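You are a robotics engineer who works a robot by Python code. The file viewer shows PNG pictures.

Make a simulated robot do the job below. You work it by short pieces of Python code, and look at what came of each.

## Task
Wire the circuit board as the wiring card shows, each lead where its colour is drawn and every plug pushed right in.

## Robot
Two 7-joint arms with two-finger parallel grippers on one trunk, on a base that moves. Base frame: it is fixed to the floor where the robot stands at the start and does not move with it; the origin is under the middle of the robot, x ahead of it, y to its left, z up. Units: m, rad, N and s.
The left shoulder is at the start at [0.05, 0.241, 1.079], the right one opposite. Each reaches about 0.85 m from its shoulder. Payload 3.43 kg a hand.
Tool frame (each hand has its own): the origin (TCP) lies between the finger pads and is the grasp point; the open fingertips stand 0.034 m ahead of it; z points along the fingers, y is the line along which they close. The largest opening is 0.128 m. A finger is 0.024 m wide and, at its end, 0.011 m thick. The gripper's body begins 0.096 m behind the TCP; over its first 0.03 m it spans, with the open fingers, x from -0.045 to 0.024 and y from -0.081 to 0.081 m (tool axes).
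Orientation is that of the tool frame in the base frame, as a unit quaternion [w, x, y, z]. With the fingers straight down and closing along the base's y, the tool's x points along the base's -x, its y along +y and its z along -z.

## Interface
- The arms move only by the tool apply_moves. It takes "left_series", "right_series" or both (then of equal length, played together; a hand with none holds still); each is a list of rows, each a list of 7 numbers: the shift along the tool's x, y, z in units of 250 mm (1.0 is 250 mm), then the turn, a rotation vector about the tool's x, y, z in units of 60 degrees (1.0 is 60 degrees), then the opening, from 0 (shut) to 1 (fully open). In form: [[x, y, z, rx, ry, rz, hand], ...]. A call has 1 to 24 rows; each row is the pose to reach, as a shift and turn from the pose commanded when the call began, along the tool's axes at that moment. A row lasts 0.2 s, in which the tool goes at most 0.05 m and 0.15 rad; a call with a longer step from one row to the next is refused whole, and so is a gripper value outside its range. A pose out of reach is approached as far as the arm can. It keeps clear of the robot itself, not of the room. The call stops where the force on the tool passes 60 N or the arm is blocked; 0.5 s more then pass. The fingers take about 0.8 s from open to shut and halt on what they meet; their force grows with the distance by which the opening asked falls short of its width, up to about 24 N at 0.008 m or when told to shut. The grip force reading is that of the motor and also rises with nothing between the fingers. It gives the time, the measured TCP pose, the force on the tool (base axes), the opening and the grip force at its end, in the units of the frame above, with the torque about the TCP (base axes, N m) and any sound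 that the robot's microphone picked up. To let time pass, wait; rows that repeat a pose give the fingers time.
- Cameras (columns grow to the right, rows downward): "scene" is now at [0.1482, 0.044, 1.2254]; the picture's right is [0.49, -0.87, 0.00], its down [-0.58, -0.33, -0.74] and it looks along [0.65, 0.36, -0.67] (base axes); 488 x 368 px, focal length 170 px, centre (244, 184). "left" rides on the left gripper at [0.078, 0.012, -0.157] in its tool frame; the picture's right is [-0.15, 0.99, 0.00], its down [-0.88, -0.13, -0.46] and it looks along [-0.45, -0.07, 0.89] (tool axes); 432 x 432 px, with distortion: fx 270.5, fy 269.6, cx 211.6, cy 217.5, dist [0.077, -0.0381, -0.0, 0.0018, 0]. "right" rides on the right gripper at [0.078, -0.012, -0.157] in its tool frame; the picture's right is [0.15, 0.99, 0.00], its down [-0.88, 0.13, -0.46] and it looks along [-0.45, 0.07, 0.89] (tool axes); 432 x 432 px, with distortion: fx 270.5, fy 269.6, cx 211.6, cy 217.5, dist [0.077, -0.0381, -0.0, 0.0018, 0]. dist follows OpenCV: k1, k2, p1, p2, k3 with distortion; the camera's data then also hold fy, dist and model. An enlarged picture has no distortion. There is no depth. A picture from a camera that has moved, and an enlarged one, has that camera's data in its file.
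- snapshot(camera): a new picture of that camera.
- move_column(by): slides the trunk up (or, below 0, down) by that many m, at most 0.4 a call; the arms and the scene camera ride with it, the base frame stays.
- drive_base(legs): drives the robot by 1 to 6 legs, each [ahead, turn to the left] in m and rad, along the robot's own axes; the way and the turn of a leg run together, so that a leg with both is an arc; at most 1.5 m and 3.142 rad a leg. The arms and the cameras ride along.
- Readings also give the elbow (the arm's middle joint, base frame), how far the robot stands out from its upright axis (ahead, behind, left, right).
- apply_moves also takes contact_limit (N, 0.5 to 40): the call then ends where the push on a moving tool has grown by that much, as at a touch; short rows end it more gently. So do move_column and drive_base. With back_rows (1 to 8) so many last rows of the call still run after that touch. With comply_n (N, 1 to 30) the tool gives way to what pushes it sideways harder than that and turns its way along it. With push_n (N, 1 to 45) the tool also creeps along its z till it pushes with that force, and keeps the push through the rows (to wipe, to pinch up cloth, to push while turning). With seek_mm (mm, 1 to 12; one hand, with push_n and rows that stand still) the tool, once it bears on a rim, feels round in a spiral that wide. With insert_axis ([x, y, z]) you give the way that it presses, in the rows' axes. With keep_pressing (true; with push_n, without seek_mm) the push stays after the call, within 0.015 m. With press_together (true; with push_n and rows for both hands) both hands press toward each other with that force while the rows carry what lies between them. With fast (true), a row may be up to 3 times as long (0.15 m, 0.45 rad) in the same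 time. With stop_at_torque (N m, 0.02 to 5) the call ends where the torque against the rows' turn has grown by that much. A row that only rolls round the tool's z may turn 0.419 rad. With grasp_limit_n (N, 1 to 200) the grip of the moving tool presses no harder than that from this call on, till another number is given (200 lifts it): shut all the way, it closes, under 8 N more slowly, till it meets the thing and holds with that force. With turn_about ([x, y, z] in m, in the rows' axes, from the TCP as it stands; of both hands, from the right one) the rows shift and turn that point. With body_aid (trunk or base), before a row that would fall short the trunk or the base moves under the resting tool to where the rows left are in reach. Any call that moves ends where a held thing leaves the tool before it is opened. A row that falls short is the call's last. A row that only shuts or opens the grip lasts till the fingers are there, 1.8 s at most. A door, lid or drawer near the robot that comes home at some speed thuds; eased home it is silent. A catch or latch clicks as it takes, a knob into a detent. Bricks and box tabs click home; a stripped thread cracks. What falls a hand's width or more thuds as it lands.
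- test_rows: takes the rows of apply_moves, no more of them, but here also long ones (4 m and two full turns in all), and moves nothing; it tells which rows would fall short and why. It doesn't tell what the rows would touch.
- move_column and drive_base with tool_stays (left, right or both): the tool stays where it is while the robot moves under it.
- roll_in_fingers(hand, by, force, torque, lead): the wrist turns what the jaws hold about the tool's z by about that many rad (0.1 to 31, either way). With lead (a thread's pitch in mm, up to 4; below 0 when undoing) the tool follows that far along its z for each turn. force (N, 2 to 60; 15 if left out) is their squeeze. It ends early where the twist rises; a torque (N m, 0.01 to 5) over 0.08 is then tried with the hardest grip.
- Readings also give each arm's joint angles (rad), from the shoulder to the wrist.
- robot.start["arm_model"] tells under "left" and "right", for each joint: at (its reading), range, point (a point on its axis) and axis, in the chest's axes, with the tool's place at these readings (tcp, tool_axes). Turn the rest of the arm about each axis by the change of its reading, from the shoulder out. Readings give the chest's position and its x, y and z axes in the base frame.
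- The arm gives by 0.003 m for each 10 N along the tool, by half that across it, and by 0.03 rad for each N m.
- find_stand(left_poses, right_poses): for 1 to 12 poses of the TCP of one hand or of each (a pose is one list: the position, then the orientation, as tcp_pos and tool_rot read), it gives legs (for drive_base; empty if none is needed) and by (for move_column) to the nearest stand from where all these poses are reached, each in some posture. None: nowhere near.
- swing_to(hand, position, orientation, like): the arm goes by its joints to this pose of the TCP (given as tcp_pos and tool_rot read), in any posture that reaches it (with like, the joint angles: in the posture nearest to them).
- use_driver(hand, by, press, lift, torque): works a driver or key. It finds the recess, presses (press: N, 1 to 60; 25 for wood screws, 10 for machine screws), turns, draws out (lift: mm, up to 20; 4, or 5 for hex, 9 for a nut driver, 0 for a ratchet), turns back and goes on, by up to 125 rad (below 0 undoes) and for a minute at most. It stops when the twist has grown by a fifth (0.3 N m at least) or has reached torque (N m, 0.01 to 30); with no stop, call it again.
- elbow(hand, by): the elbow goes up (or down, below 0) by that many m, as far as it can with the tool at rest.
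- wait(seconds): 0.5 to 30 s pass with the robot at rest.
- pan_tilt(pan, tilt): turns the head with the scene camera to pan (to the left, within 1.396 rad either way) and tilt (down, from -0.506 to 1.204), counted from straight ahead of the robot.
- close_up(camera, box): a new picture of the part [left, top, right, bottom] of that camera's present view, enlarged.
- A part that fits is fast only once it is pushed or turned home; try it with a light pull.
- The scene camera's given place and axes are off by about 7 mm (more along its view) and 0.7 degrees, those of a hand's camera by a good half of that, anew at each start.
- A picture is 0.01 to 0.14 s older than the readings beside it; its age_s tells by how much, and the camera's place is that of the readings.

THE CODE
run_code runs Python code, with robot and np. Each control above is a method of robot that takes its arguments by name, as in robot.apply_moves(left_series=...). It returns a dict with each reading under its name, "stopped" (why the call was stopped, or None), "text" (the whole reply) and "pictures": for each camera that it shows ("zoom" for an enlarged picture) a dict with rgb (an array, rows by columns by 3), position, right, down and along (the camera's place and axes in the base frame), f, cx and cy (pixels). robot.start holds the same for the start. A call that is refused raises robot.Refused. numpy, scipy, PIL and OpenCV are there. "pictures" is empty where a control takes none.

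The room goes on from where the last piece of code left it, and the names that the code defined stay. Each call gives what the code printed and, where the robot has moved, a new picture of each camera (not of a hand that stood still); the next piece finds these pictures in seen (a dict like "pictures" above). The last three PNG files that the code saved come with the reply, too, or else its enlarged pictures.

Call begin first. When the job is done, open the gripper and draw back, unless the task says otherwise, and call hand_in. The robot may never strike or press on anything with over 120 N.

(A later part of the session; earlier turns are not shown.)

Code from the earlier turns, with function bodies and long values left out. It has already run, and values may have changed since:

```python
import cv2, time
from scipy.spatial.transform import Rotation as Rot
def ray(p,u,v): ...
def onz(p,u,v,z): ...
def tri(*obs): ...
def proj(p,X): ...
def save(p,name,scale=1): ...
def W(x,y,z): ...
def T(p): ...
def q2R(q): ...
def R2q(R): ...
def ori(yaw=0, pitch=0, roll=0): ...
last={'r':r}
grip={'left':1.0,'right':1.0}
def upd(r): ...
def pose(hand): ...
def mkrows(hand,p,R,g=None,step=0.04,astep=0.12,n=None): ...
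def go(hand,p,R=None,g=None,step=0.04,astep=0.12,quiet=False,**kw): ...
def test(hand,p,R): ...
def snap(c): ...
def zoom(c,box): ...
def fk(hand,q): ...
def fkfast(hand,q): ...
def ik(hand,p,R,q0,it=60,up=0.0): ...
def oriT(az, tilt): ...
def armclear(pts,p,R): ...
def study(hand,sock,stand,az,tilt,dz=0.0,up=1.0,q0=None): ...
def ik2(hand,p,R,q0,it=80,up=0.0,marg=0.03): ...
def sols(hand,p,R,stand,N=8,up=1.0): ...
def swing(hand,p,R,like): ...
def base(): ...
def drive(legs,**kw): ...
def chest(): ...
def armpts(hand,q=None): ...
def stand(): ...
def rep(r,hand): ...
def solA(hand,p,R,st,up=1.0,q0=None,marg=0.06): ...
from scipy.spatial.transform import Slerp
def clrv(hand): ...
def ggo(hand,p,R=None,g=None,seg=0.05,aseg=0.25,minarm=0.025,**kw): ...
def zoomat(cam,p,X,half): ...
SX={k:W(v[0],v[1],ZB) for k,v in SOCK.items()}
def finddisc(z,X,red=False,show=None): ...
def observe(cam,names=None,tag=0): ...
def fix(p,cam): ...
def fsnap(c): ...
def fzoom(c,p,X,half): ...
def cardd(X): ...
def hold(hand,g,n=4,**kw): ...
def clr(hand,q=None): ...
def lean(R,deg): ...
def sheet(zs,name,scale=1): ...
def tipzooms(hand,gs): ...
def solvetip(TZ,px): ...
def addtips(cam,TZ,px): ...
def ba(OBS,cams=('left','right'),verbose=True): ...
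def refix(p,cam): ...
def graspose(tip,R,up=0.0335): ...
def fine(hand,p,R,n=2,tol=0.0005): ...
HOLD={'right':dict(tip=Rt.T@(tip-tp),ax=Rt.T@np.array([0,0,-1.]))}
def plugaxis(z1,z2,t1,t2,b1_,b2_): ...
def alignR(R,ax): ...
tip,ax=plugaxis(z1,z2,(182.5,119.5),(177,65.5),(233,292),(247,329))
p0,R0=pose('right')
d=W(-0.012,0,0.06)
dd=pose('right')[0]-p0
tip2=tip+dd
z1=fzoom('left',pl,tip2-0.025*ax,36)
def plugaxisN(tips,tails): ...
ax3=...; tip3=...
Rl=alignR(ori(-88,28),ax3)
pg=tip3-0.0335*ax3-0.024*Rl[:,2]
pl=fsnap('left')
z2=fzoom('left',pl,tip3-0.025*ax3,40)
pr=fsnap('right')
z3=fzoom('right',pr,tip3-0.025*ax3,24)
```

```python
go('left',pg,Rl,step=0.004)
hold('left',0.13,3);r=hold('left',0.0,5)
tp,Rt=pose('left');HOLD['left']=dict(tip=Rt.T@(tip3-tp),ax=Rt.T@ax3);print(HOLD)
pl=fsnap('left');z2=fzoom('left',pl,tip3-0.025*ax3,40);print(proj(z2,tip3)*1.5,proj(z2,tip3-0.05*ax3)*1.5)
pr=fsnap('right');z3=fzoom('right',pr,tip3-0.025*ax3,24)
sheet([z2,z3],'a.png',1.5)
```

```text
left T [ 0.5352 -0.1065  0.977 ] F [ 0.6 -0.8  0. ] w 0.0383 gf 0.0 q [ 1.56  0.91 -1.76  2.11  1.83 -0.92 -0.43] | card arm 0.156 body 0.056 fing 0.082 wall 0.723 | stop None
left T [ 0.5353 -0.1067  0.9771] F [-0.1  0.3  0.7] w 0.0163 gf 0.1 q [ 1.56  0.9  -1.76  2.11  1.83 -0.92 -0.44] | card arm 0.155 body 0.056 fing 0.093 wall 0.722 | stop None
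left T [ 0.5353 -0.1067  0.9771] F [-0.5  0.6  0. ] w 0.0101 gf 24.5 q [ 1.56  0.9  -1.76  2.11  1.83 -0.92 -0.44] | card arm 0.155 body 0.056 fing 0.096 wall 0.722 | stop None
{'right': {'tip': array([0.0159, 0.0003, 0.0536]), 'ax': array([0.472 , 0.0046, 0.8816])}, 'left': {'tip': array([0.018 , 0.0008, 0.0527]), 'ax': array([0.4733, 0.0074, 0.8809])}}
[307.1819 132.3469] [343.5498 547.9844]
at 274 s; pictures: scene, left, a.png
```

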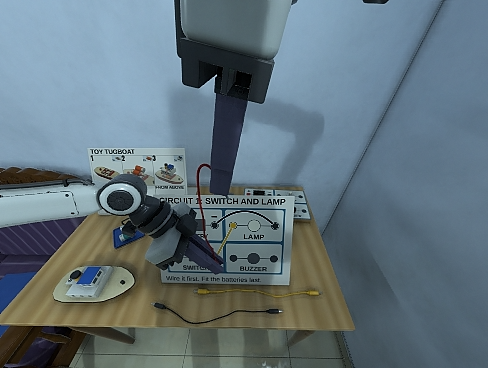

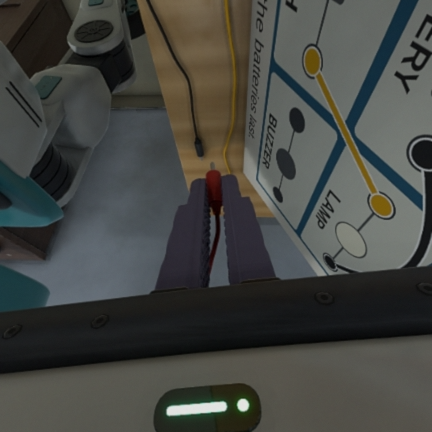

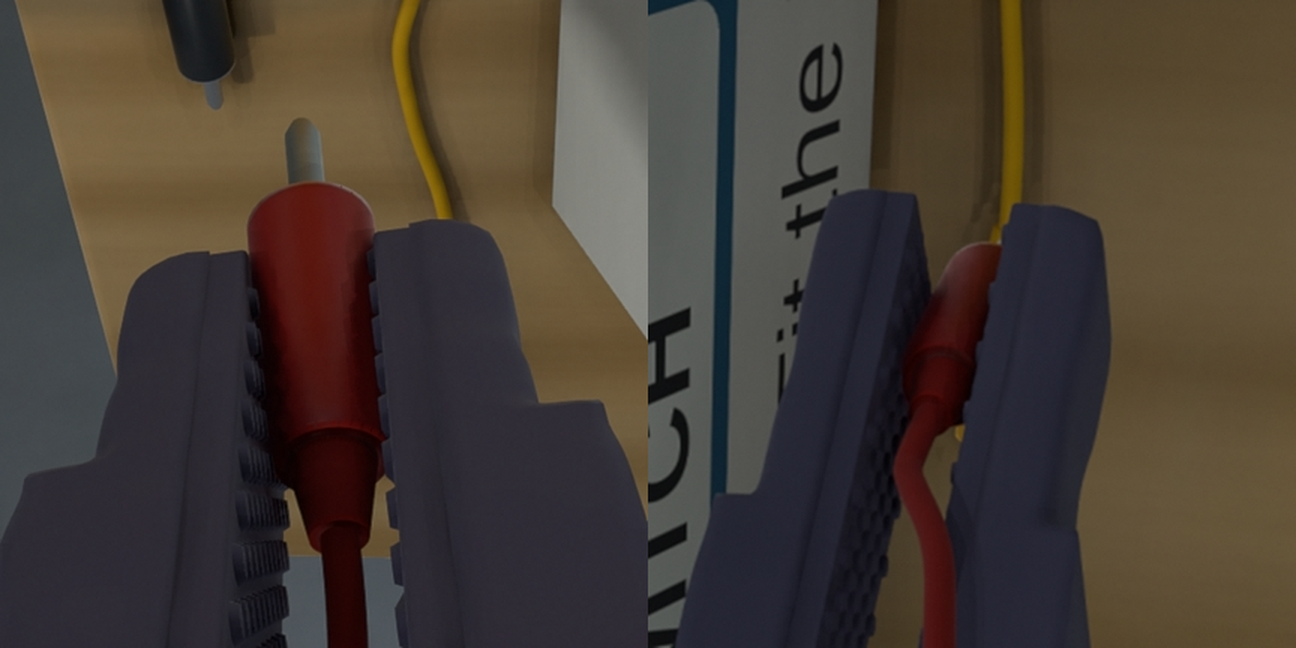

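```python
ggo('left',W(0.54,-0.03,1.10),ori(-88,30))
ggo('right',W(0.56,-0.20,1.25),ori(85,30),seg=0.03)
ggo('left',W(0.56,-0.04,1.25),ori(-88,35))
upd(robot.pan_tilt(pan=0.0,tilt=0.6))
def sideview(hands=('left','right')):
    sc=snap('scene');out=[]
    for hand in hands:
        tp,Rt=pose(hand);z=zoomat('scene',sc,tp+0.028*Rt[:,2],36);out.append(z)
        H=HOLD[hand];print(hand,'tip',proj(z,tp+Rt@H['tip']).round(),'tail',proj(z,tp+Rt@(H['tip']-0.049*H['ax'])).round(),'corners',[proj(z,tp+Rt@np.array([x,y,0.034])).round() for y in(-0.016,0.016) for x in(-0.012,0.012)])
    return out
SV=sideview();sheet(SV,'a.png',1.5)
```

```text
left T [ 0.5399 -0.0298  1.1011] F [ 0.2 -0.7  0.3] w 0.0101 gf 23.9 q [ 1.81  1.15 -1.58  2.19  2.03 -1.23 -0.52] | card arm 0.273 body 0.154 fing 0.148 wall 0.787 | stop None
right T [ 0.5585 -0.1997  1.2493] F [-0.4  0.1 -0.7] w 0.0101 gf 23.7 q [ 2.2   0.64 -1.59  1.84  2.28 -1.26 -0.23] | card arm 0.401 body 0.295 fing 0.227 wall 0.110 | stop None
left T [ 0.5599 -0.0401  1.248 ] F [0.1 0.4 0. ] w 0.0101 gf 24.1 q [ 2.02  1.01 -1.41  1.89  2.31 -1.46 -0.49] | card arm 0.380 body 0.285 fing 0.226 wall 0.795 | stop None
left tip [265. 256.] tail [205. 136.] corners [array([267., 211.]), array([212., 248.]), array([299., 148.]), array([248., 183.])]
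right tip [246. 260.] tail [254. 136.] corners [array([207., 152.]), array([270., 185.]), array([195., 215.]), array([265., 249.])]
at 284 s; pictures: scene, right, left, a.png
```

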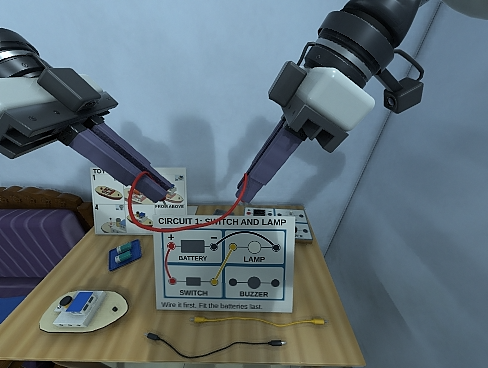

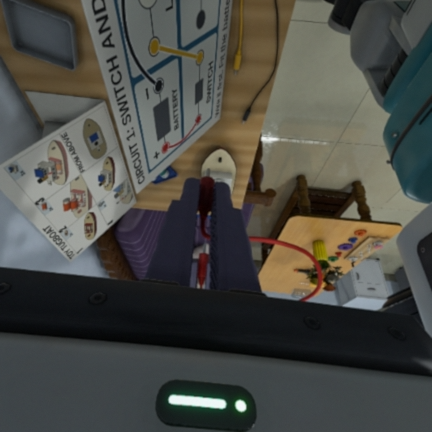

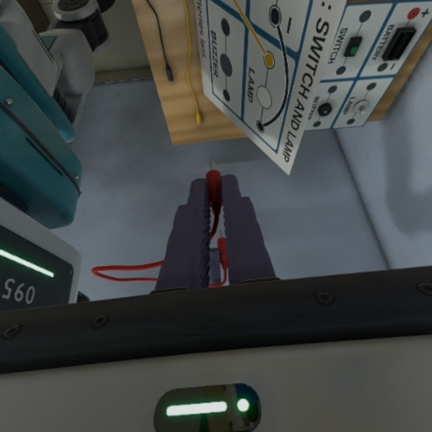

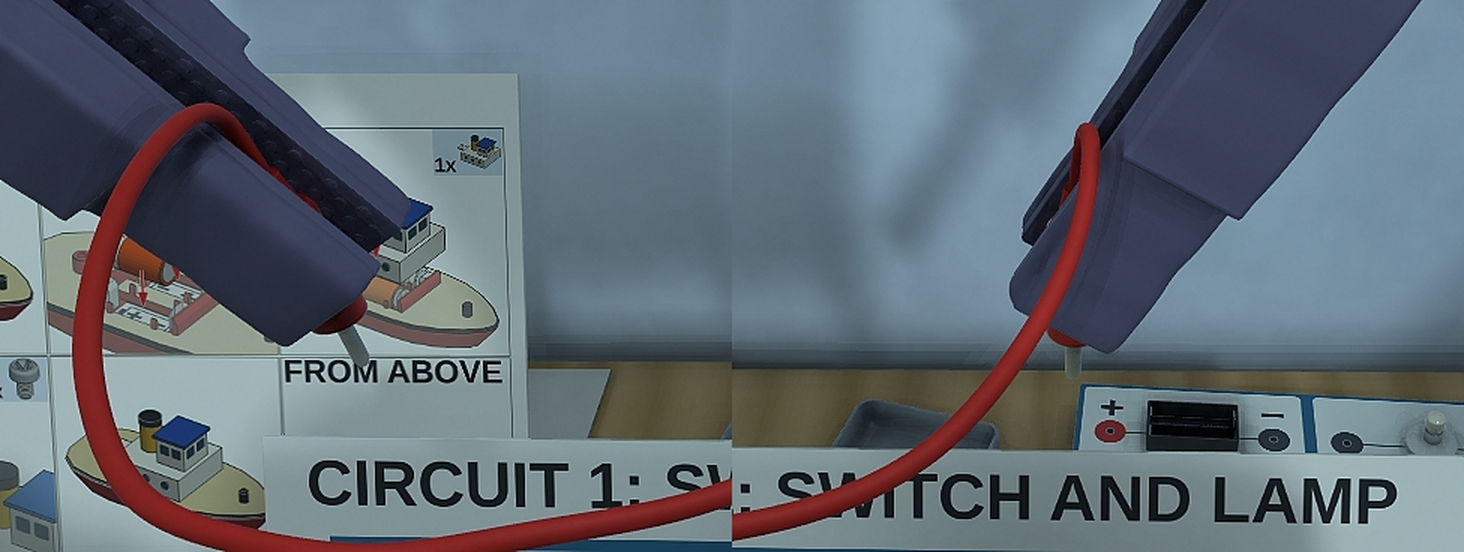

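```python
def go2(tg,step=0.025,astep=0.1):
    n=max(len(mkrows(h_,p,R,None,step,astep)) for h_,(p,R) in tg.items())
    return upd(robot.apply_moves(**{h_+'_series':mkrows(h_,p,R,n=n) for h_,(p,R) in tg.items()}))
def ggo2(pl_,Rl_,pr_,Rr_,seg=0.04,aseg=0.25,minarm=0.03):
    tg={'left':(np.array(pl_),Rl_),'right':(np.array(pr_),Rr_)};st={h_:pose(h_) for h_ in tg}
    n=max(1,*[int(np.ceil(max(np.linalg.norm(tg[h_][0]-st[h_][0])/seg,np.linalg.norm(Rot.from_matrix(st[h_][1].T@tg[h_][1]).as_rotvec())/aseg))) for h_ in tg])
    for k in range(1,n+1):
        cur={h_:(st[h_][0]+(tg[h_][0]-st[h_][0])*k/n,Slerp([0,1],Rot.from_matrix([st[h_][1],tg[h_][1]]))(k/n).as_matrix()) for h_ in tg}
        r=go2(cur)
        for h_ in tg:
            a,b,f,w=clrv(h_)
            if r['stopped'] or a<minarm or b<0.015 or f<0.015 or w<0.035 or np.linalg.norm(pose(h_)[0]-cur[h_][0])>0.01:
                print('GUARD',h_,k,n);rep(r,'left');rep(r,'right');return False
    rep(r,'left');rep(r,'right');return True
drive([[0.135,0]])
print(stand())
ggo2(W(0.88,-0.13,1.2),ori(-55,28),W(0.86,-0.30,1.2),ori(80,28))
```

```text
base (np.float64(0.3162), np.float64(-0.1831), np.float64(0.1), 1.23) None []
(np.float64(0.31866396789823065), np.float64(-0.18088738364893064), np.float64(0.10850752120514724), np.float64(1.23))
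left T [ 0.8794 -0.1299  1.2016] F [ 0.1 -0.4 -0.5] w 0.0101 gf 23.8 q [ 2.    0.48 -1.64  1.39  1.94 -1.27 -0.03] | card arm 0.273 body 0.245 fing 0.210 wall 0.661 | stop None
right T [ 0.8611 -0.3     1.1993] F [-0.1  0.2  0.6] w 0.0101 gf 23.2 q [ 2.    0.62 -1.68  1.33  2.17 -1.4  -0.67] | card arm 0.320 body 0.244 fing 0.192 wall 0.114 | stop None
at 291 s; pictures: scene, right, left
```

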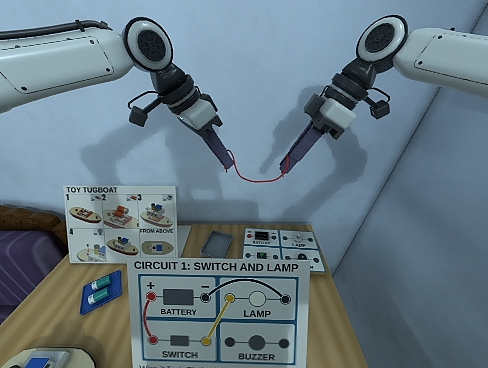

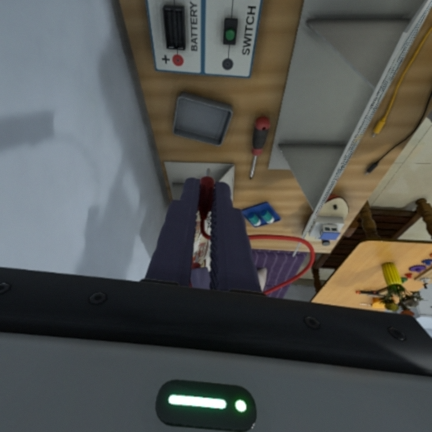

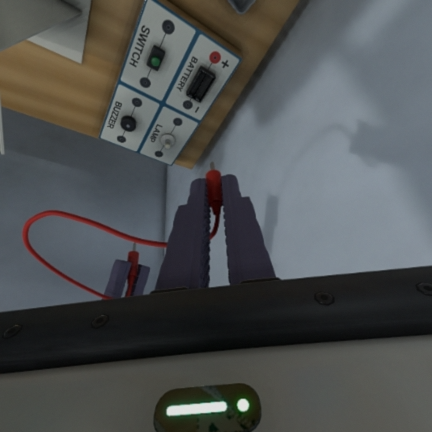

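```python
def insR(hand,az):
    a=HOLD[hand]['ax'];return ori(az,np.degrees(np.arctan2(a[0],a[2])))
def tcpfor(hand,tipW,R): return np.array(tipW)-R@HOLD[hand]['tip']
def tipnow(hand):
    tp,Rt=pose(hand);return tp+Rt@HOLD[hand]['tip']
Rl=insR('left',-55);Rr=insR('right',85)
ok=ggo2(tcpfor('left',SX['plus']+[0,0,0.16],Rl),Rl,W(0.88,-0.34,1.06),Rr)
if ok:
    r=upd(robot.elbow(hand='left',by=0.04));rep(r,'left')
    ok=ggo2(tcpfor('left',SX['plus']+[0,0,0.04],Rl),Rl,W(0.88,-0.35,0.98),Rr,seg=0.025)
pl=fsnap('left');z=fzoom('left',pl,SX['plus']+[0,0,0.02],60);save(z,'a.png',2)
print(proj(z,SX['plus'])*2,proj(z,tipnow('left'))*2)
```

```text
left T [ 0.9489 -0.196   1.004 ] F [-0.4 -0.6  0.1] w 0.0101 gf 23.9 q [ 1.65  0.22 -1.78  1.09  1.78 -0.95 -0.12] | card arm 0.160 body 0.124 fing 0.211 wall 0.596 | stop None
right T [ 0.8788 -0.3408  1.061 ] F [ 0.9  0.1 -0.7] w 0.0101 gf 23.9 q [ 1.76  0.71 -1.75  1.33  2.12 -1.24 -0.94] | card arm 0.252 body 0.138 fing 0.154 wall 0.092 | stop None
left T [ 0.9484 -0.1954  1.0056] F [-0.1  0.2  0.7] w 0.0101 gf 23.8 q [ 1.79  0.17 -2.05  1.09  2.07 -0.81 -0.19] | card arm 0.181 body 0.125 fing 0.211 wall 0.595 | stop None
left T [ 0.9503 -0.1966  0.8862] F [ 0.6  0.1 -0.4] w 0.0101 gf 23.9 q [ 1.54  0.1  -2.09  0.95  2.01 -0.65 -0.26] | card arm 0.095 body 0.102 fing 0.245 wall 0.595 | stop None
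right T [ 0.8783 -0.3486  0.9796] F [0.3 0.  0.3] w 0.0101 gf 24.4 q [ 1.61  0.72 -1.78  1.34  2.06 -1.1  -1.01] | card arm 0.204 body 0.091 fing 0.156 wall 0.088 | stop None
[425.3546 319.8193] [470.8212 568.6508]
at 302 s; pictures: scene, right, left, a.png
```

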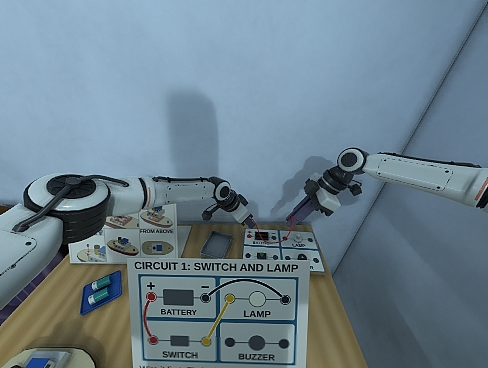

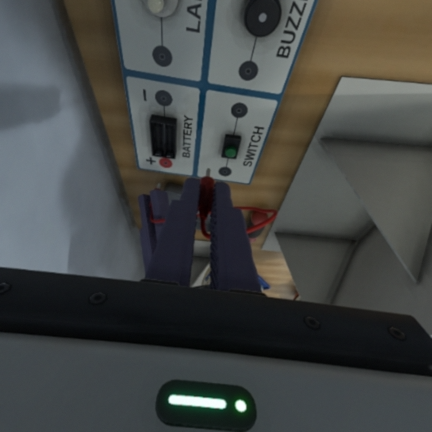

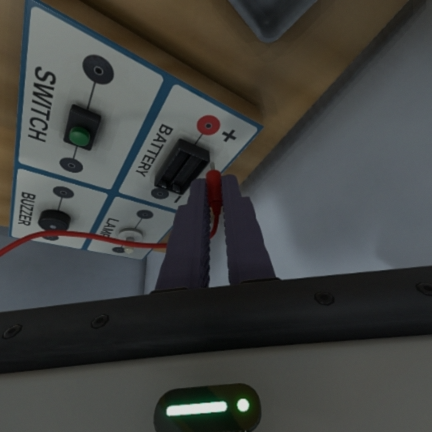

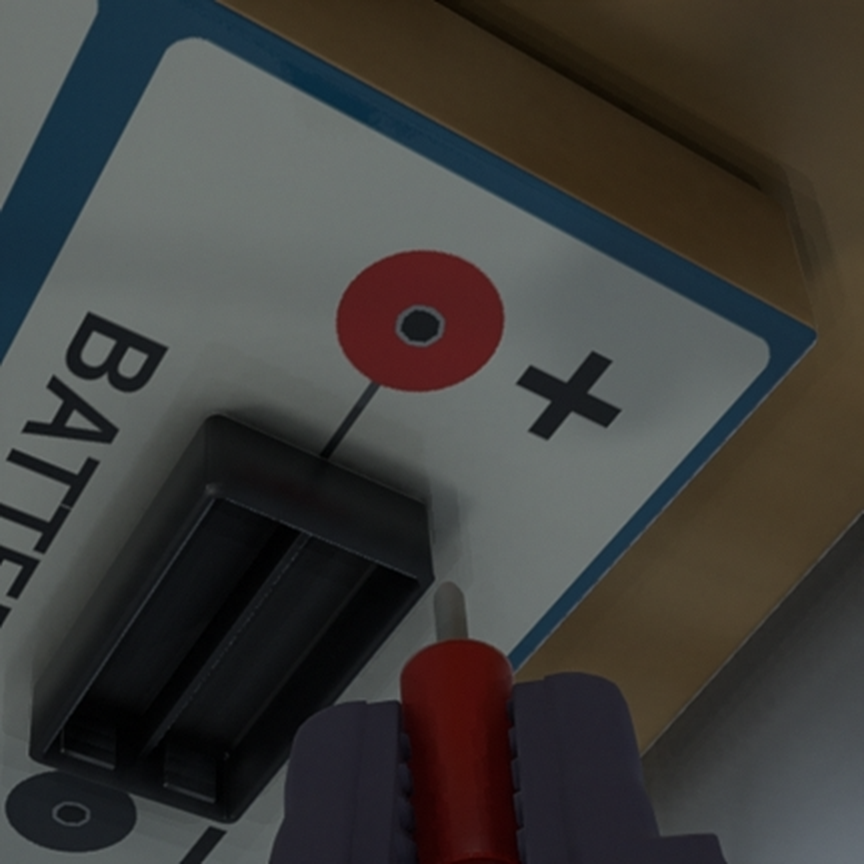

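```python
r0=robot.snapshot(camera='left');print([k for k in r0.keys()]);print(r0['text'][:300])
def camtool(hand):
    r=last['r'];p=snap(hand);tp,Rt=pose(hand);return Rt.T@(p['position']-tp),p['position']
print(T(pose('left')[0]),camtool('left'),last['r']['chest position'])
for i in range(5):
    r=upd(robot.wait(seconds=0.5));print(r['time'],T(pose('left')[0]),T(pose('right')[0]),camtool('left'),r['chest position'],r['left_tool_rot'])
```

```text
['stopped', 'text', 'taken', 'pictures']
taken
[ 0.9503 -0.1966  0.8862] (array([ 0.076 ,  0.0093, -0.1576]), array([0.6796, 0.5585, 0.9884])) [0.3532, 0.0926, 1.2329]
302.6 [ 0.9501 -0.1971  0.8857] [ 0.8784 -0.349   0.9793] (array([ 0.0761,  0.0097, -0.158 ]), array([0.6796, 0.5584, 0.9883])) [0.3534, 0.0926, 1.2329] [0.245, 0.09, 0.965, -0.023]
303.1 [ 0.9501 -0.197   0.8858] [ 0.8784 -0.349   0.9793] (array([ 0.0761,  0.0096, -0.158 ]), array([0.6796, 0.5584, 0.9884])) [0.3533, 0.0925, 1.2329] [0.245, 0.09, 0.965, -0.023]
303.6 [ 0.9501 -0.197   0.8858] [ 0.8784 -0.349   0.9794] (array([ 0.0761,  0.0096, -0.158 ]), array([0.6796, 0.5584, 0.9884])) [0.3533, 0.0925, 1.2329] [0.245, 0.09, 0.965, -0.023]
304.1 [ 0.9501 -0.1969  0.8858] [ 0.8784 -0.349   0.9793] (array([ 0.076 ,  0.0099, -0.158 ]), array([0.6796, 0.5584, 0.9884])) [0.3533, 0.0925, 1.2329] [0.245, 0.089, 0.965, -0.023]
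304.6 [ 0.9501 -0.1969  0.8858] [ 0.8784 -0.349   0.9793] (array([ 0.076 ,  0.0099, -0.158 ]), array([0.6796, 0.5584, 0.9884])) [0.3533, 0.0925, 1.2329] [0.245, 0.089, 0.965, -0.023]
at 305 s; pictures: scene
```

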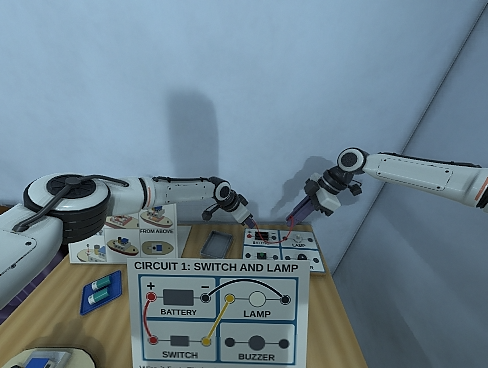

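```python
ZB=0.7896
def rel(hand,d,step=0.004,rv=None,**kw):
    tp,Rt=pose(hand);dl=Rt.T@np.array(d,float);rl=np.zeros(3) if rv is None else Rt.T@np.array(rv)
    n=int(min(24,max(1,np.ceil(np.linalg.norm(dl)/step),np.ceil(np.linalg.norm(rl)/0.05))))
    rows=[[*map(float,dl*k/n/0.25),*map(float,rl*k/n/(np.pi/3)),float(grip[hand])] for k in range(1,n+1)]
    r=upd(robot.apply_moves(**{hand+'_series':rows},**kw));rep(r,hand)
    for l in r['text'].split('\n'):
        if any(w in l for w in('sound','heard','click','thud')):print('  >>',l)
    return r
CAMT={'left':np.array([0.078,0.012,-0.157]),'right':np.array([0.078,-0.012,-0.157])}
def settip(hand,z,u,v,D=None):
    o,d=ray(z,u,v);Rc=np.array([z['right'],z['down'],z['along']]).T
    if D is None: D=np.linalg.norm(tipnow(hand)-o)
    HOLD[hand]['cam']=Rc.T@d*D;print('D',D)
def tipcam(hand,z): return z['position']+np.array([z['right'],z['down'],z['along']]).T@HOLD[hand]['cam']
def look(hand,sn,name='a.png',half=36,dz=0.006):
    p=fsnap(hand);z=fzoom(hand,p,SX[sn]+[0,0,dz],half);im=cv2.resize(z['rgb'],None,fx=2,fy=2,interpolation=cv2.INTER_CUBIC)
    im=np.clip(im.astype(float)*1.5,0,255).astype(np.uint8)
    t=tipcam(hand,z);print('pred sock',(proj(z,SX[sn])*2).round(),'tip',(proj(z,t)*2).round(),'foot',(proj(z,[t[0],t[1],ZB])*2).round(),'tipT',T(t))
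    save(im,name);return z
settip('left',z,449/2,583/2)
t=tipcam('left',z);sk=onz(z,420/2,326/2,ZB);print(T(t),T(sk),T(SX['plus']))
d=sk+[0,0,0.006]-t
rel('left',d,step=0.005)
z=look('left','plus')
```

```text
D 0.2198424097700948
[ 0.9547 -0.2062  0.8319] [ 0.9531 -0.205   0.7896] [ 0.9533 -0.204   0.7896]
left T [ 0.9474 -0.1963  0.8498] F [-0.2  0.4  0.2] w 0.0101 gf 23.8 q [ 1.45  0.08 -2.07  0.87  1.99 -0.63 -0.31] | card arm 0.066 body 0.113 fing 0.263 wall 0.597 | stop None
pred sock [430. 363.] tip [437. 427.] foot [432. 379.] tipT [ 0.9541 -0.2052  0.7942]
at 307 s; pictures: scene, left, a.png
```

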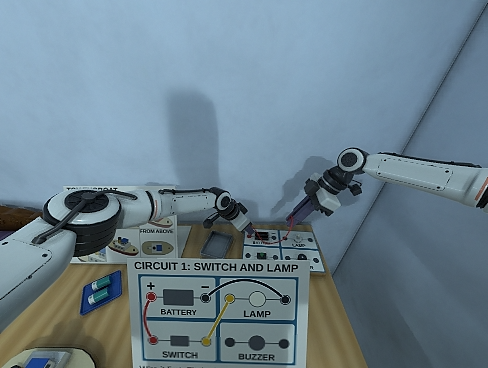

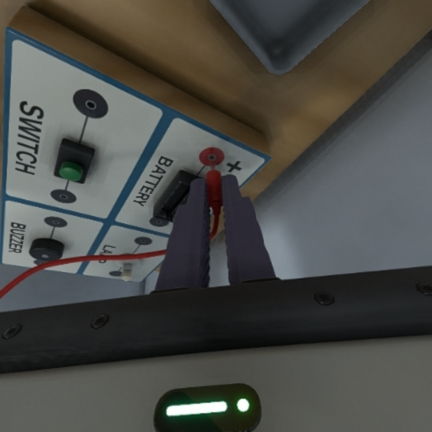

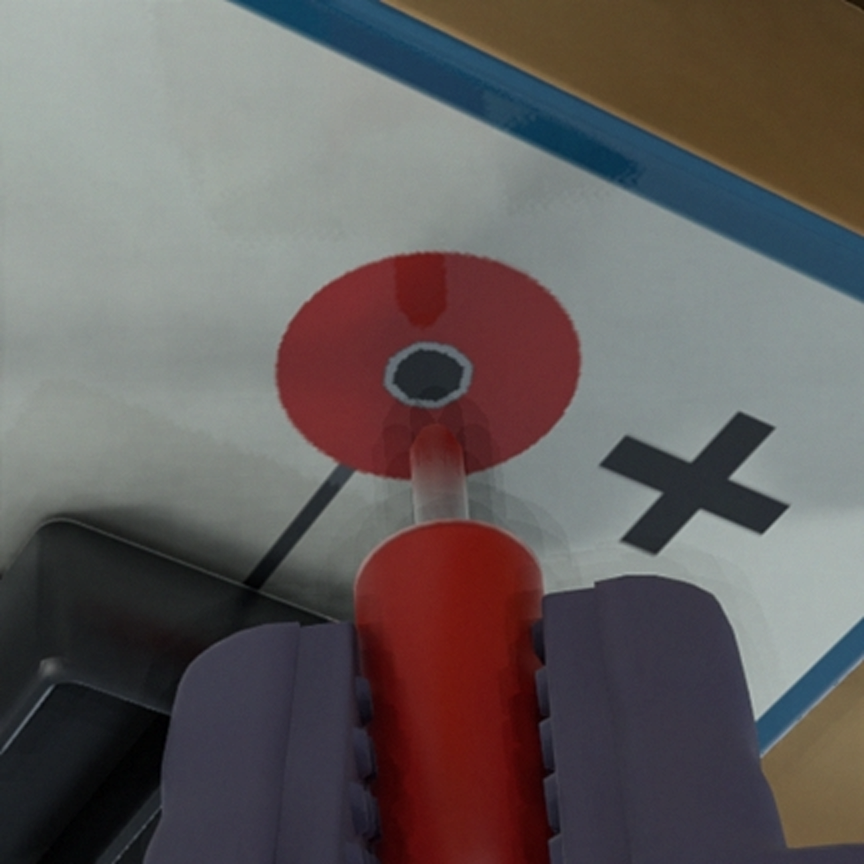

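```python
z0=pose('left')[0].copy()
r=rel('left',[0,0,-0.009],step=0.001,contact_limit=4)
print(T(pose('left')[0]-z0))
z=look('left','plus')
```

```text
left T [ 0.9477 -0.1968  0.8424] F [ 0.2 -0.2  1.4] w 0.0101 gf 24.1 q [ 1.43  0.07 -2.06  0.85  1.98 -0.62 -0.32] | card arm 0.059 body 0.116 fing 0.266 wall 0.596 | stop None
[ 0.0003 -0.0006 -0.0074]
pred sock [425. 364.] tip [424. 320.] foot [428. 367.] tipT [ 0.9536 -0.2041  0.7853]
at 309 s; pictures: scene, left, a.png
```

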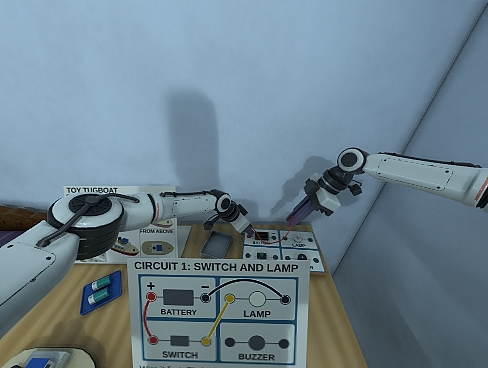

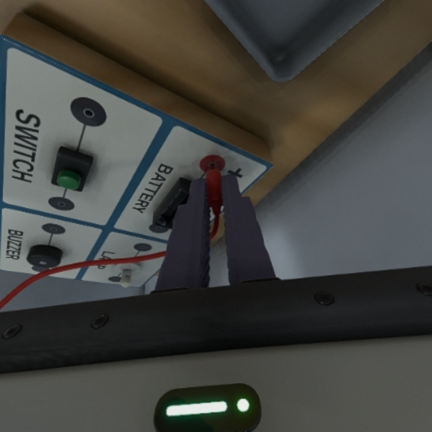

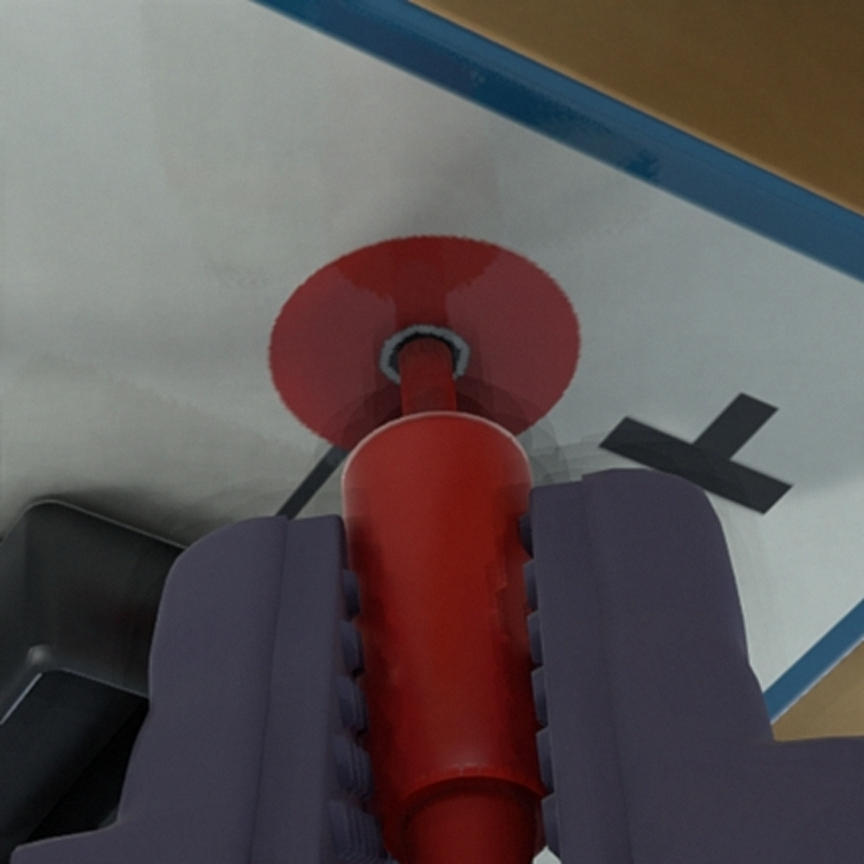

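```python
def meanF(hand):
    r=upd(robot.wait(seconds=0.5));return T(r[hand+'_ft_force'])
def press(hand,n,dz=0.002,fmax=16):
    for i in range(n):
        tp,Rt=pose(hand);dl=Rt.T@np.array([0,0,-dz])
        rows=[[*map(float,dl*k/2/0.25),0,0,0,float(grip[hand])] for k in(1,2,2,2)]
        r=upd(robot.apply_moves(**{hand+'_series':rows}));F=T(r[hand+'_ft_force'])
        t=tipcam(hand,fsnap(hand))
        print('tip depth %.1f'%((ZB-t[2])*1000),'F',F.round(1),'arm %.3f'%clrv(hand)[0],r['stopped'],[l for l in r['text'].split('\n') if any(w in l for w in('sound','heard','click','thud'))])
        if F[2]>fmax or np.hypot(F[0],F[1])>8 or r['stopped']:break
press('left',5)
z=look('left','plus')
```

```text
tip depth 5.6 F [-0.4 -0.   2. ] arm 0.058 None []
tip depth 9.6 F [ 0.2 -0.4  1.8] arm 0.055 None []
tip depth 9.5 F [-1.   0.4  3.1] arm 0.054 None []
tip depth 10.0 F [-0.9  0.6  5.3] arm 0.053 None []
tip depth 11.7 F [-1.6  1.   7.9] arm 0.052 None []
pred sock [422. 360.] tip [401. 236.] foot [413. 366.] tipT [ 0.953  -0.2047  0.7779]
at 313 s; pictures: scene, left, a.png
```

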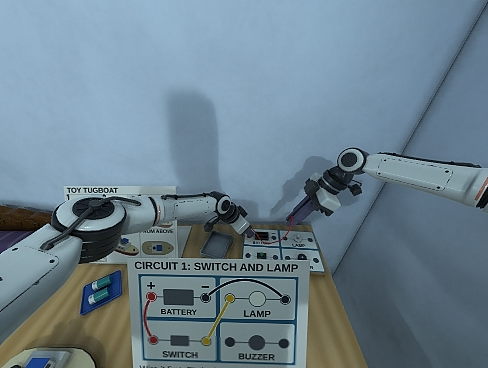

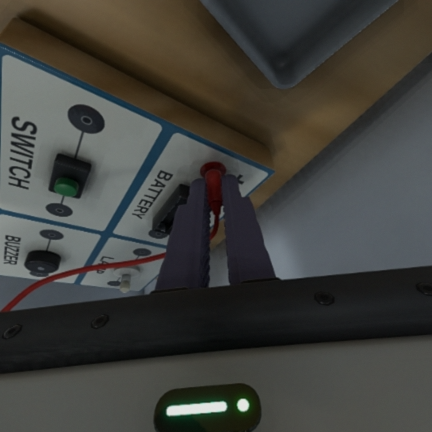

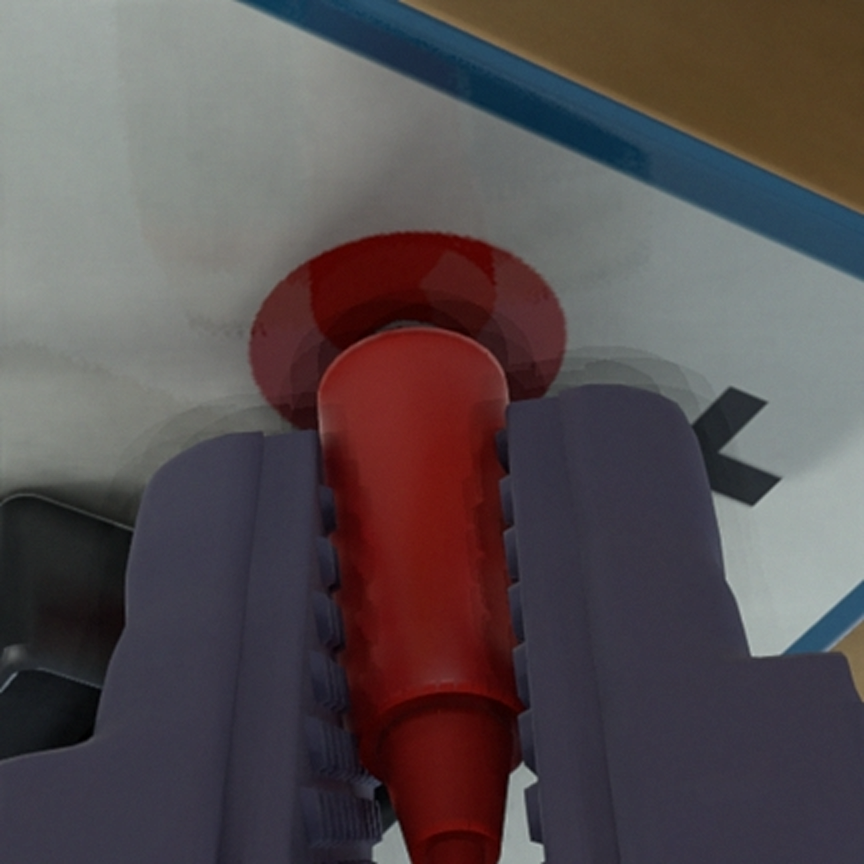

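```python
press('left',4,dz=0.0015,fmax=15)
z=look('left','plus')
```

```text
tip depth 14.1 F [-0.9 -0.6  6.6] arm 0.050 None ['heard: snap']
tip depth 14.7 F [-1.3  0.1  5.7] arm 0.050 None []
tip depth 15.0 F [-1.1  0.8  8.1] arm 0.051 None []
tip depth 15.1 F [-3.1  1.4 12.3] arm 0.051 None []
pred sock [428. 354.] tip [412. 189.] foot [427. 357.] tipT [ 0.9534 -0.2043  0.7745]
at 317 s; pictures: scene, left, a.png
```

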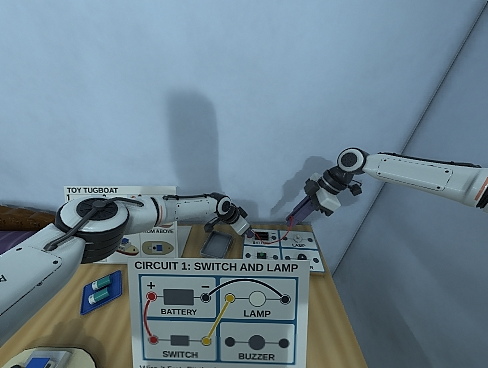

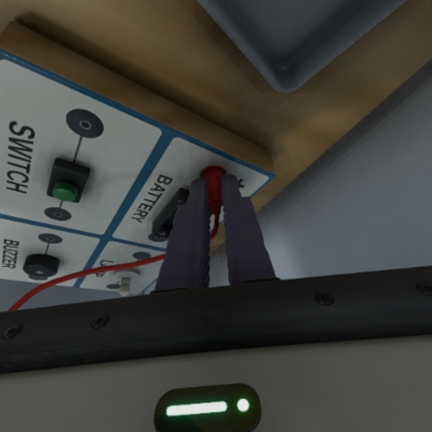

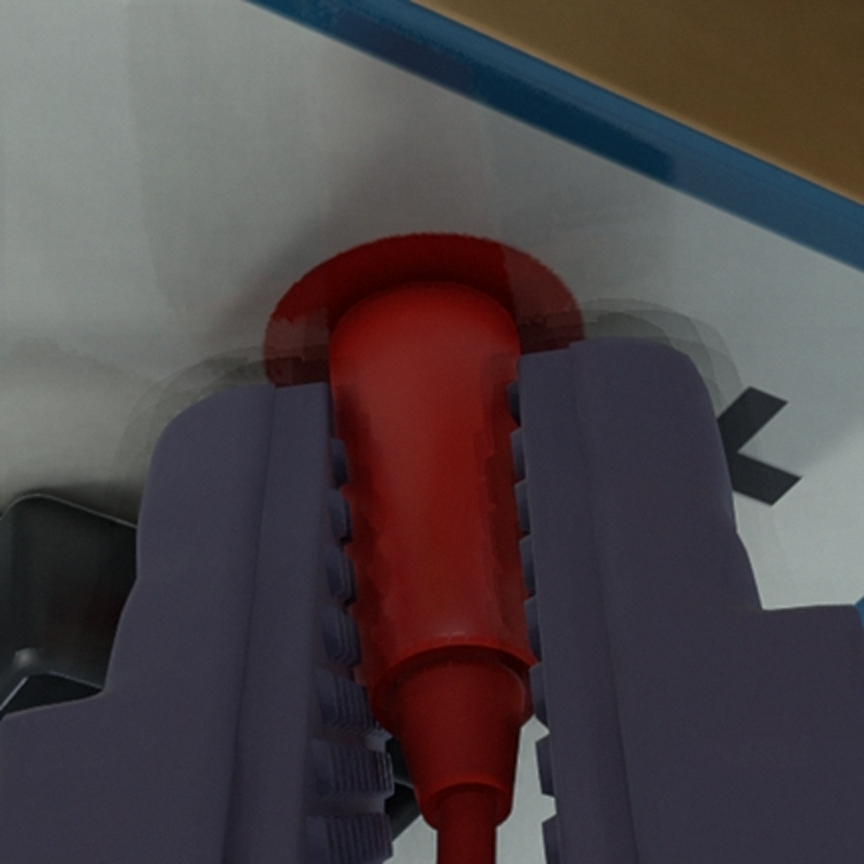

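```python
def release(hand,relief=0.0035):
    rel(hand,[0,0,relief],step=0.002)
    hold(hand,0.14,4)
    tp,Rt=pose(hand);b=-Rt[:,2].copy();b[2]=0;b/=np.linalg.norm(b)
    rel(hand,b*0.012+[0,0,0.008],step=0.003,contact_limit=5)
    rel(hand,b*0.025+[0,0,0.018],step=0.004,contact_limit=5)
release('left')
pl=fsnap('left');save(fzoom('left',pl,SX['plus']+[0,0,0.025],70),'a.png',2)
```

```text
left T [ 0.9475 -0.197   0.8295] F [-0.2  0.4  4.7] w 0.01 gf 23.5 q [ 1.41  0.06 -2.09  0.81  2.02 -0.6  -0.36] | card arm 0.051 body 0.123 fing 0.273 wall 0.596 | stop None
left T [ 0.9472 -0.1958  0.8311] F [0.5 2.9 0.1] w 0.0178 gf 0.0 q [ 1.42  0.06 -2.09  0.82  2.02 -0.6  -0.35] | card arm 0.051 body 0.123 fing 0.270 wall 0.596 | stop None
left T [ 0.941  -0.1874  0.8343] F [ 0.1  0.6 -0.6] w 0.018 gf 0.0 q [ 1.45  0.1  -2.11  0.92  1.99 -0.58 -0.3 ] | card arm 0.057 body 0.114 fing 0.261 wall 0.605 | stop None
left T [ 0.9263 -0.1659  0.8535] F [-0.3 -0.6  0. ] w 0.018 gf 0.2 q [ 1.54  0.2  -2.15  1.1   1.94 -0.54 -0.2 ] | card arm 0.070 body 0.093 fing 0.240 wall 0.626 | stop None
at 323 s; pictures: scene, left, a.png
```

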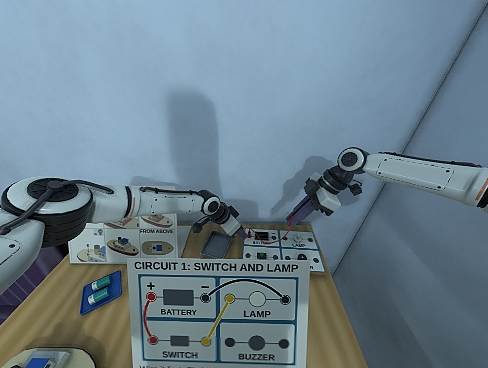

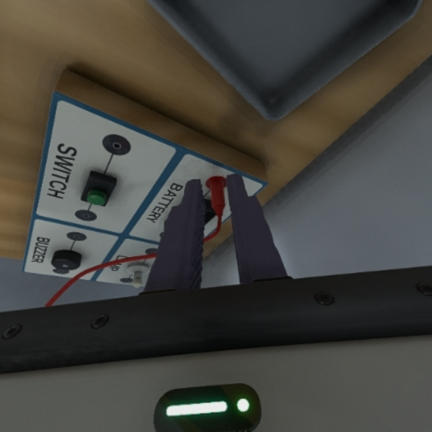

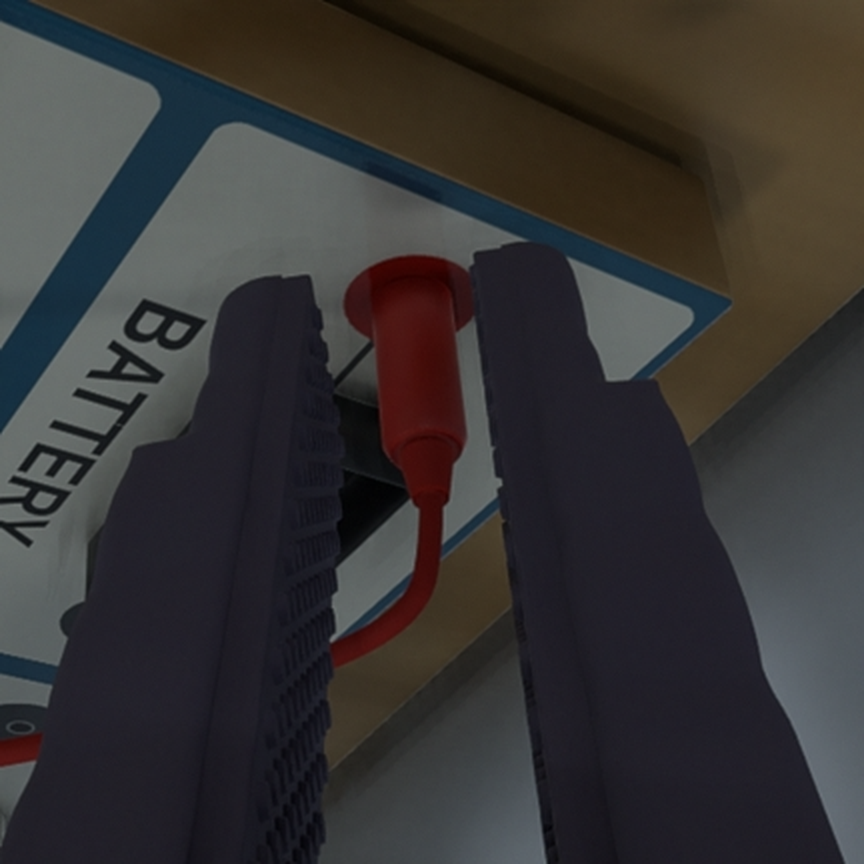

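```python
ggo('left',W(0.91,-0.12,0.98),ori(-55,28),seg=0.03)
ggo('left',W(0.90,0.0,1.15),ori(-70,15))
Rr=insR('right',90)
ggo('right',W(0.87,-0.22,0.97),Rr,seg=0.03)
ggo('right',W(0.87,-0.10,0.92),Rr,seg=0.03)
```

```text
left T [ 0.9106 -0.1207  0.9802] F [-0.3 -0.  -0.1] w 0.018 gf 0.1 q [ 1.84  0.41 -2.14  1.42  1.99 -0.69 -0.16] | card arm 0.155 body 0.081 fing 0.173 wall 0.671 | stop None
left T [ 0.9001 -0.0023  1.1502] F [-0.6  0.4  1.3] w 0.018 gf 0.0 q [ 2.09  0.51 -2.02  1.16  2.21 -1.39 -0.68] | card arm 0.288 body 0.220 fing 0.191 wall 0.756 | stop None
right T [ 0.8705 -0.2202  0.9691] F [-1.3  0.2 -0.7] w 0.0101 gf 24.1 q [ 1.58  0.44 -1.77  1.28  2.01 -1.05 -0.87] | card arm 0.149 body 0.063 fing 0.148 wall 0.165 | stop None
right T [ 0.8701 -0.0999  0.9213] F [ 0.3 -0.6  0.9] w 0.0101 gf 24.3 q [ 1.48  0.09 -1.8   1.    1.98 -0.96 -0.81] | card arm 0.098 body 0.062 fing 0.164 wall 0.270 | stop None
at 341 s; pictures: scene, right, left
```

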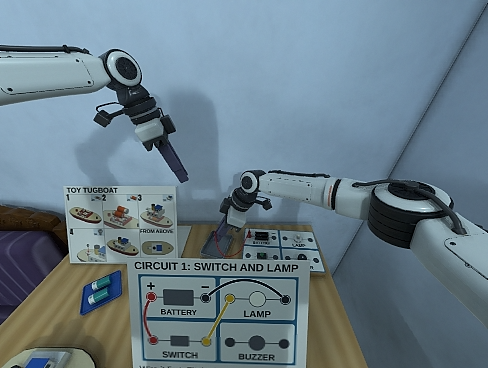

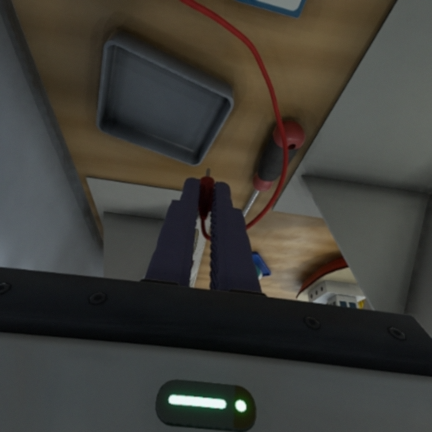

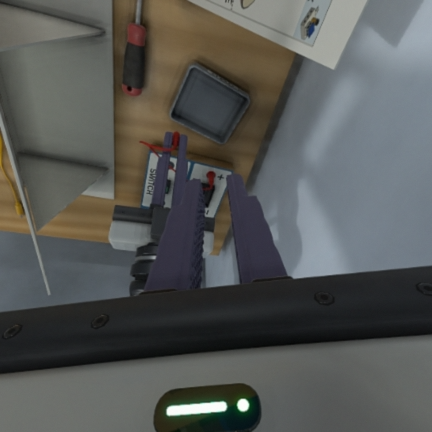

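```python
r=upd(robot.elbow(hand='right',by=0.04));rep(r,'right')
Rr=insR('right',95)
ggo('right',tcpfor('right',SX['swL']+W(0,0.05,0.045),Rr),Rr,seg=0.025)
ggo('right',tcpfor('right',SX['swL']+[0,0,0.04],Rr),Rr,seg=0.025)
pr=fsnap('right');z=fzoom('right',pr,SX['swL']+[0,0,0.02],60);save(np.clip(z['rgb']*1.4,0,255).astype(np.uint8),'a.png',2)
print(proj(z,SX['swL'])*2,proj(z,tipnow('right'))*2)
pl=fsnap('left');save(fzoom('left',pl,SX['swL']+[0,0,0.02],70),'b.png',2)
```

```text
right T [ 0.87   -0.0998  0.9211] F [-0.1 -0.6 -0.3] w 0.0101 gf 23.6 q [ 1.63  0.03 -2.11  1.    2.37 -0.82 -0.93] | card arm 0.116 body 0.062 fing 0.165 wall 0.287 | stop None
right T [ 0.8641 -0.1572  0.8901] F [ 0.5  1.2 -0.3] w 0.0101 gf 24.0 q [ 1.57  0.19 -2.05  1.09  2.27 -0.84 -1.06] | card arm 0.096 body 0.062 fing 0.173 wall 0.237 | stop None
right T [ 0.8639 -0.2088  0.8859] F [0.3 0.5 0.7] w 0.0101 gf 24.1 q [ 1.56  0.31 -2.05  1.15  2.26 -0.86 -1.14] | card arm 0.101 body 0.061 fing 0.175 wall 0.200 | stop None
[444.0118 317.285 ] [422.55   549.8289]
at 346 s; pictures: scene, right, a.png, b.png
```

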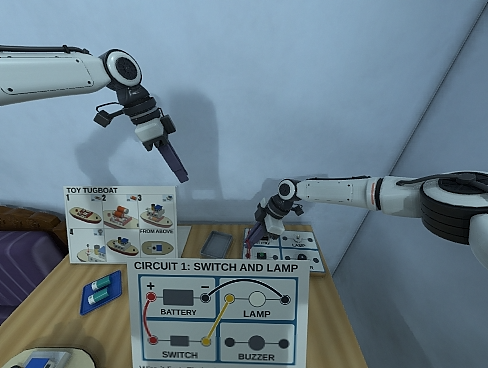

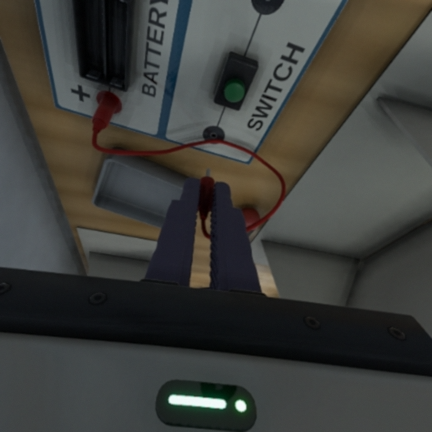

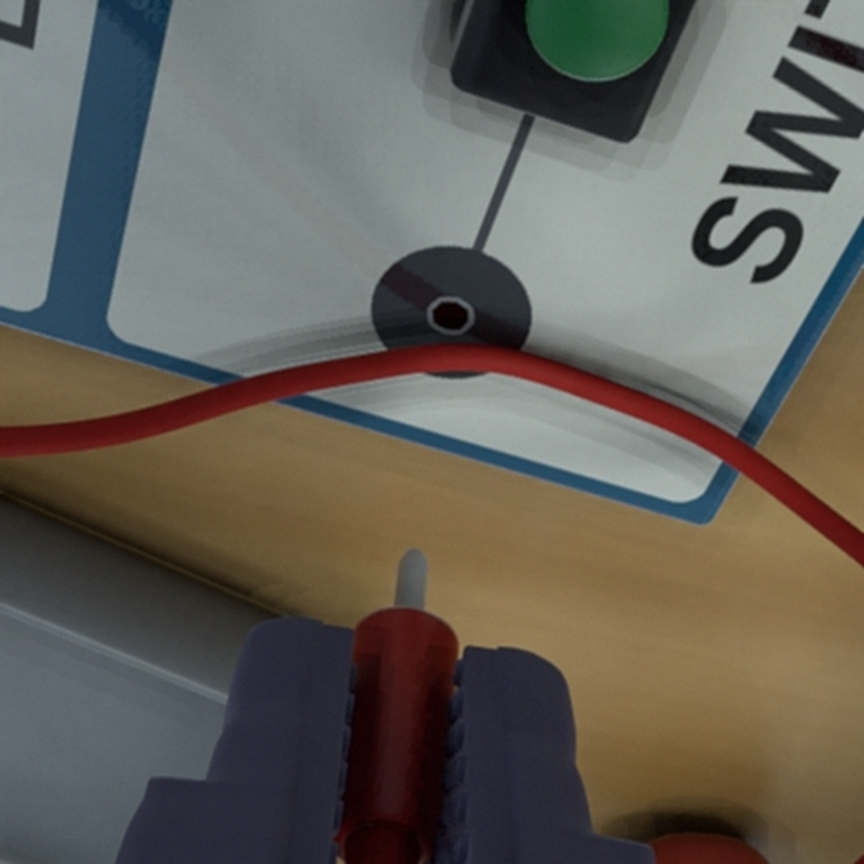

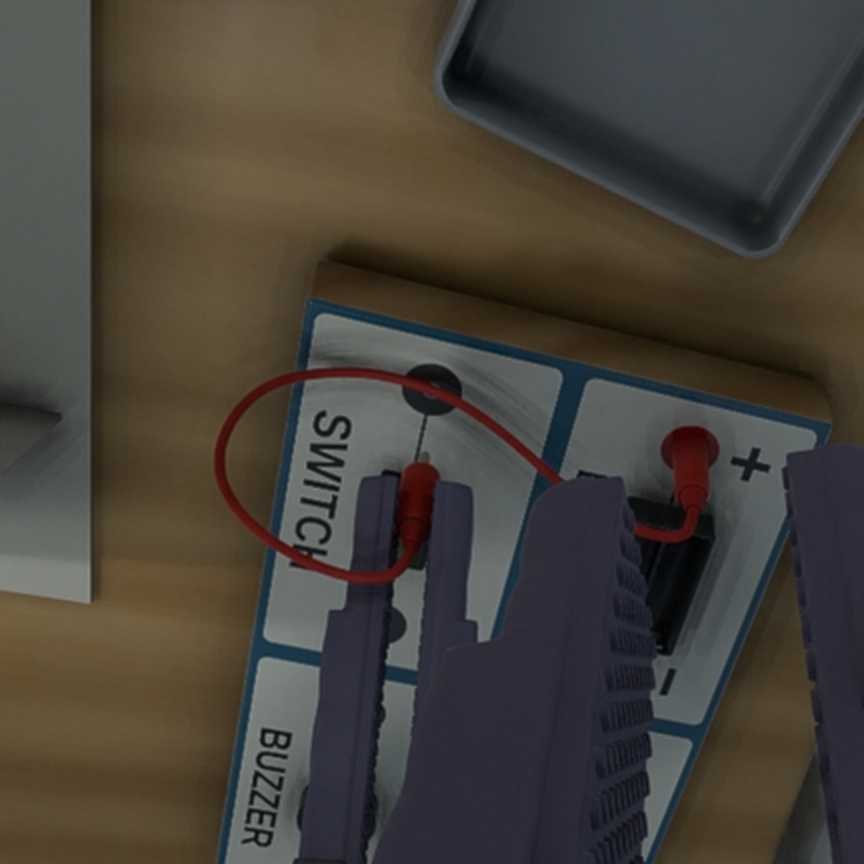

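```python
settip('right',z,414/2,550/2)
t=tipcam('right',z);sk=onz(z,450/2,315/2,ZB);print(T(t),T(sk),T(SX['swL']))
rel('right',W(0,-0.014,0),step=0.005)
rel('right',sk+W(0,-0.014,0.006)-t-W(0,-0.014,0),step=0.004,contact_limit=4)
z=look('right','swL',half=60)
pl=fsnap('left');save(fzoom('left',pl,SX['swL']+[0,0,0.02],60),'b.png',2)
```

```text
D 0.2241928829302686
[ 0.8637 -0.1975  0.8312] [ 0.8626 -0.1975  0.7896] [ 0.8633 -0.1969  0.7896]
right T [ 0.865  -0.2229  0.8866] F [ 1.3  0.4 -0.2] w 0.0101 gf 24.2 q [ 1.56  0.35 -2.05  1.16  2.26 -0.86 -1.16] | card arm 0.105 body 0.063 fing 0.176 wall 0.189 | stop None
right T [ 0.8639 -0.2228  0.8519] F [ 0.9  0.5 -0.4] w 0.0101 gf 24.0 q [ 1.49  0.32 -2.06  1.1   2.27 -0.82 -1.2 ] | card arm 0.084 body 0.061 fing 0.193 wall 0.198 | stop None
pred sock [439. 390.] tip [464. 351.] foot [469. 309.] tipT [ 0.8625 -0.2109  0.7964]
at 350 s; pictures: scene, right, a.png, b.png
```

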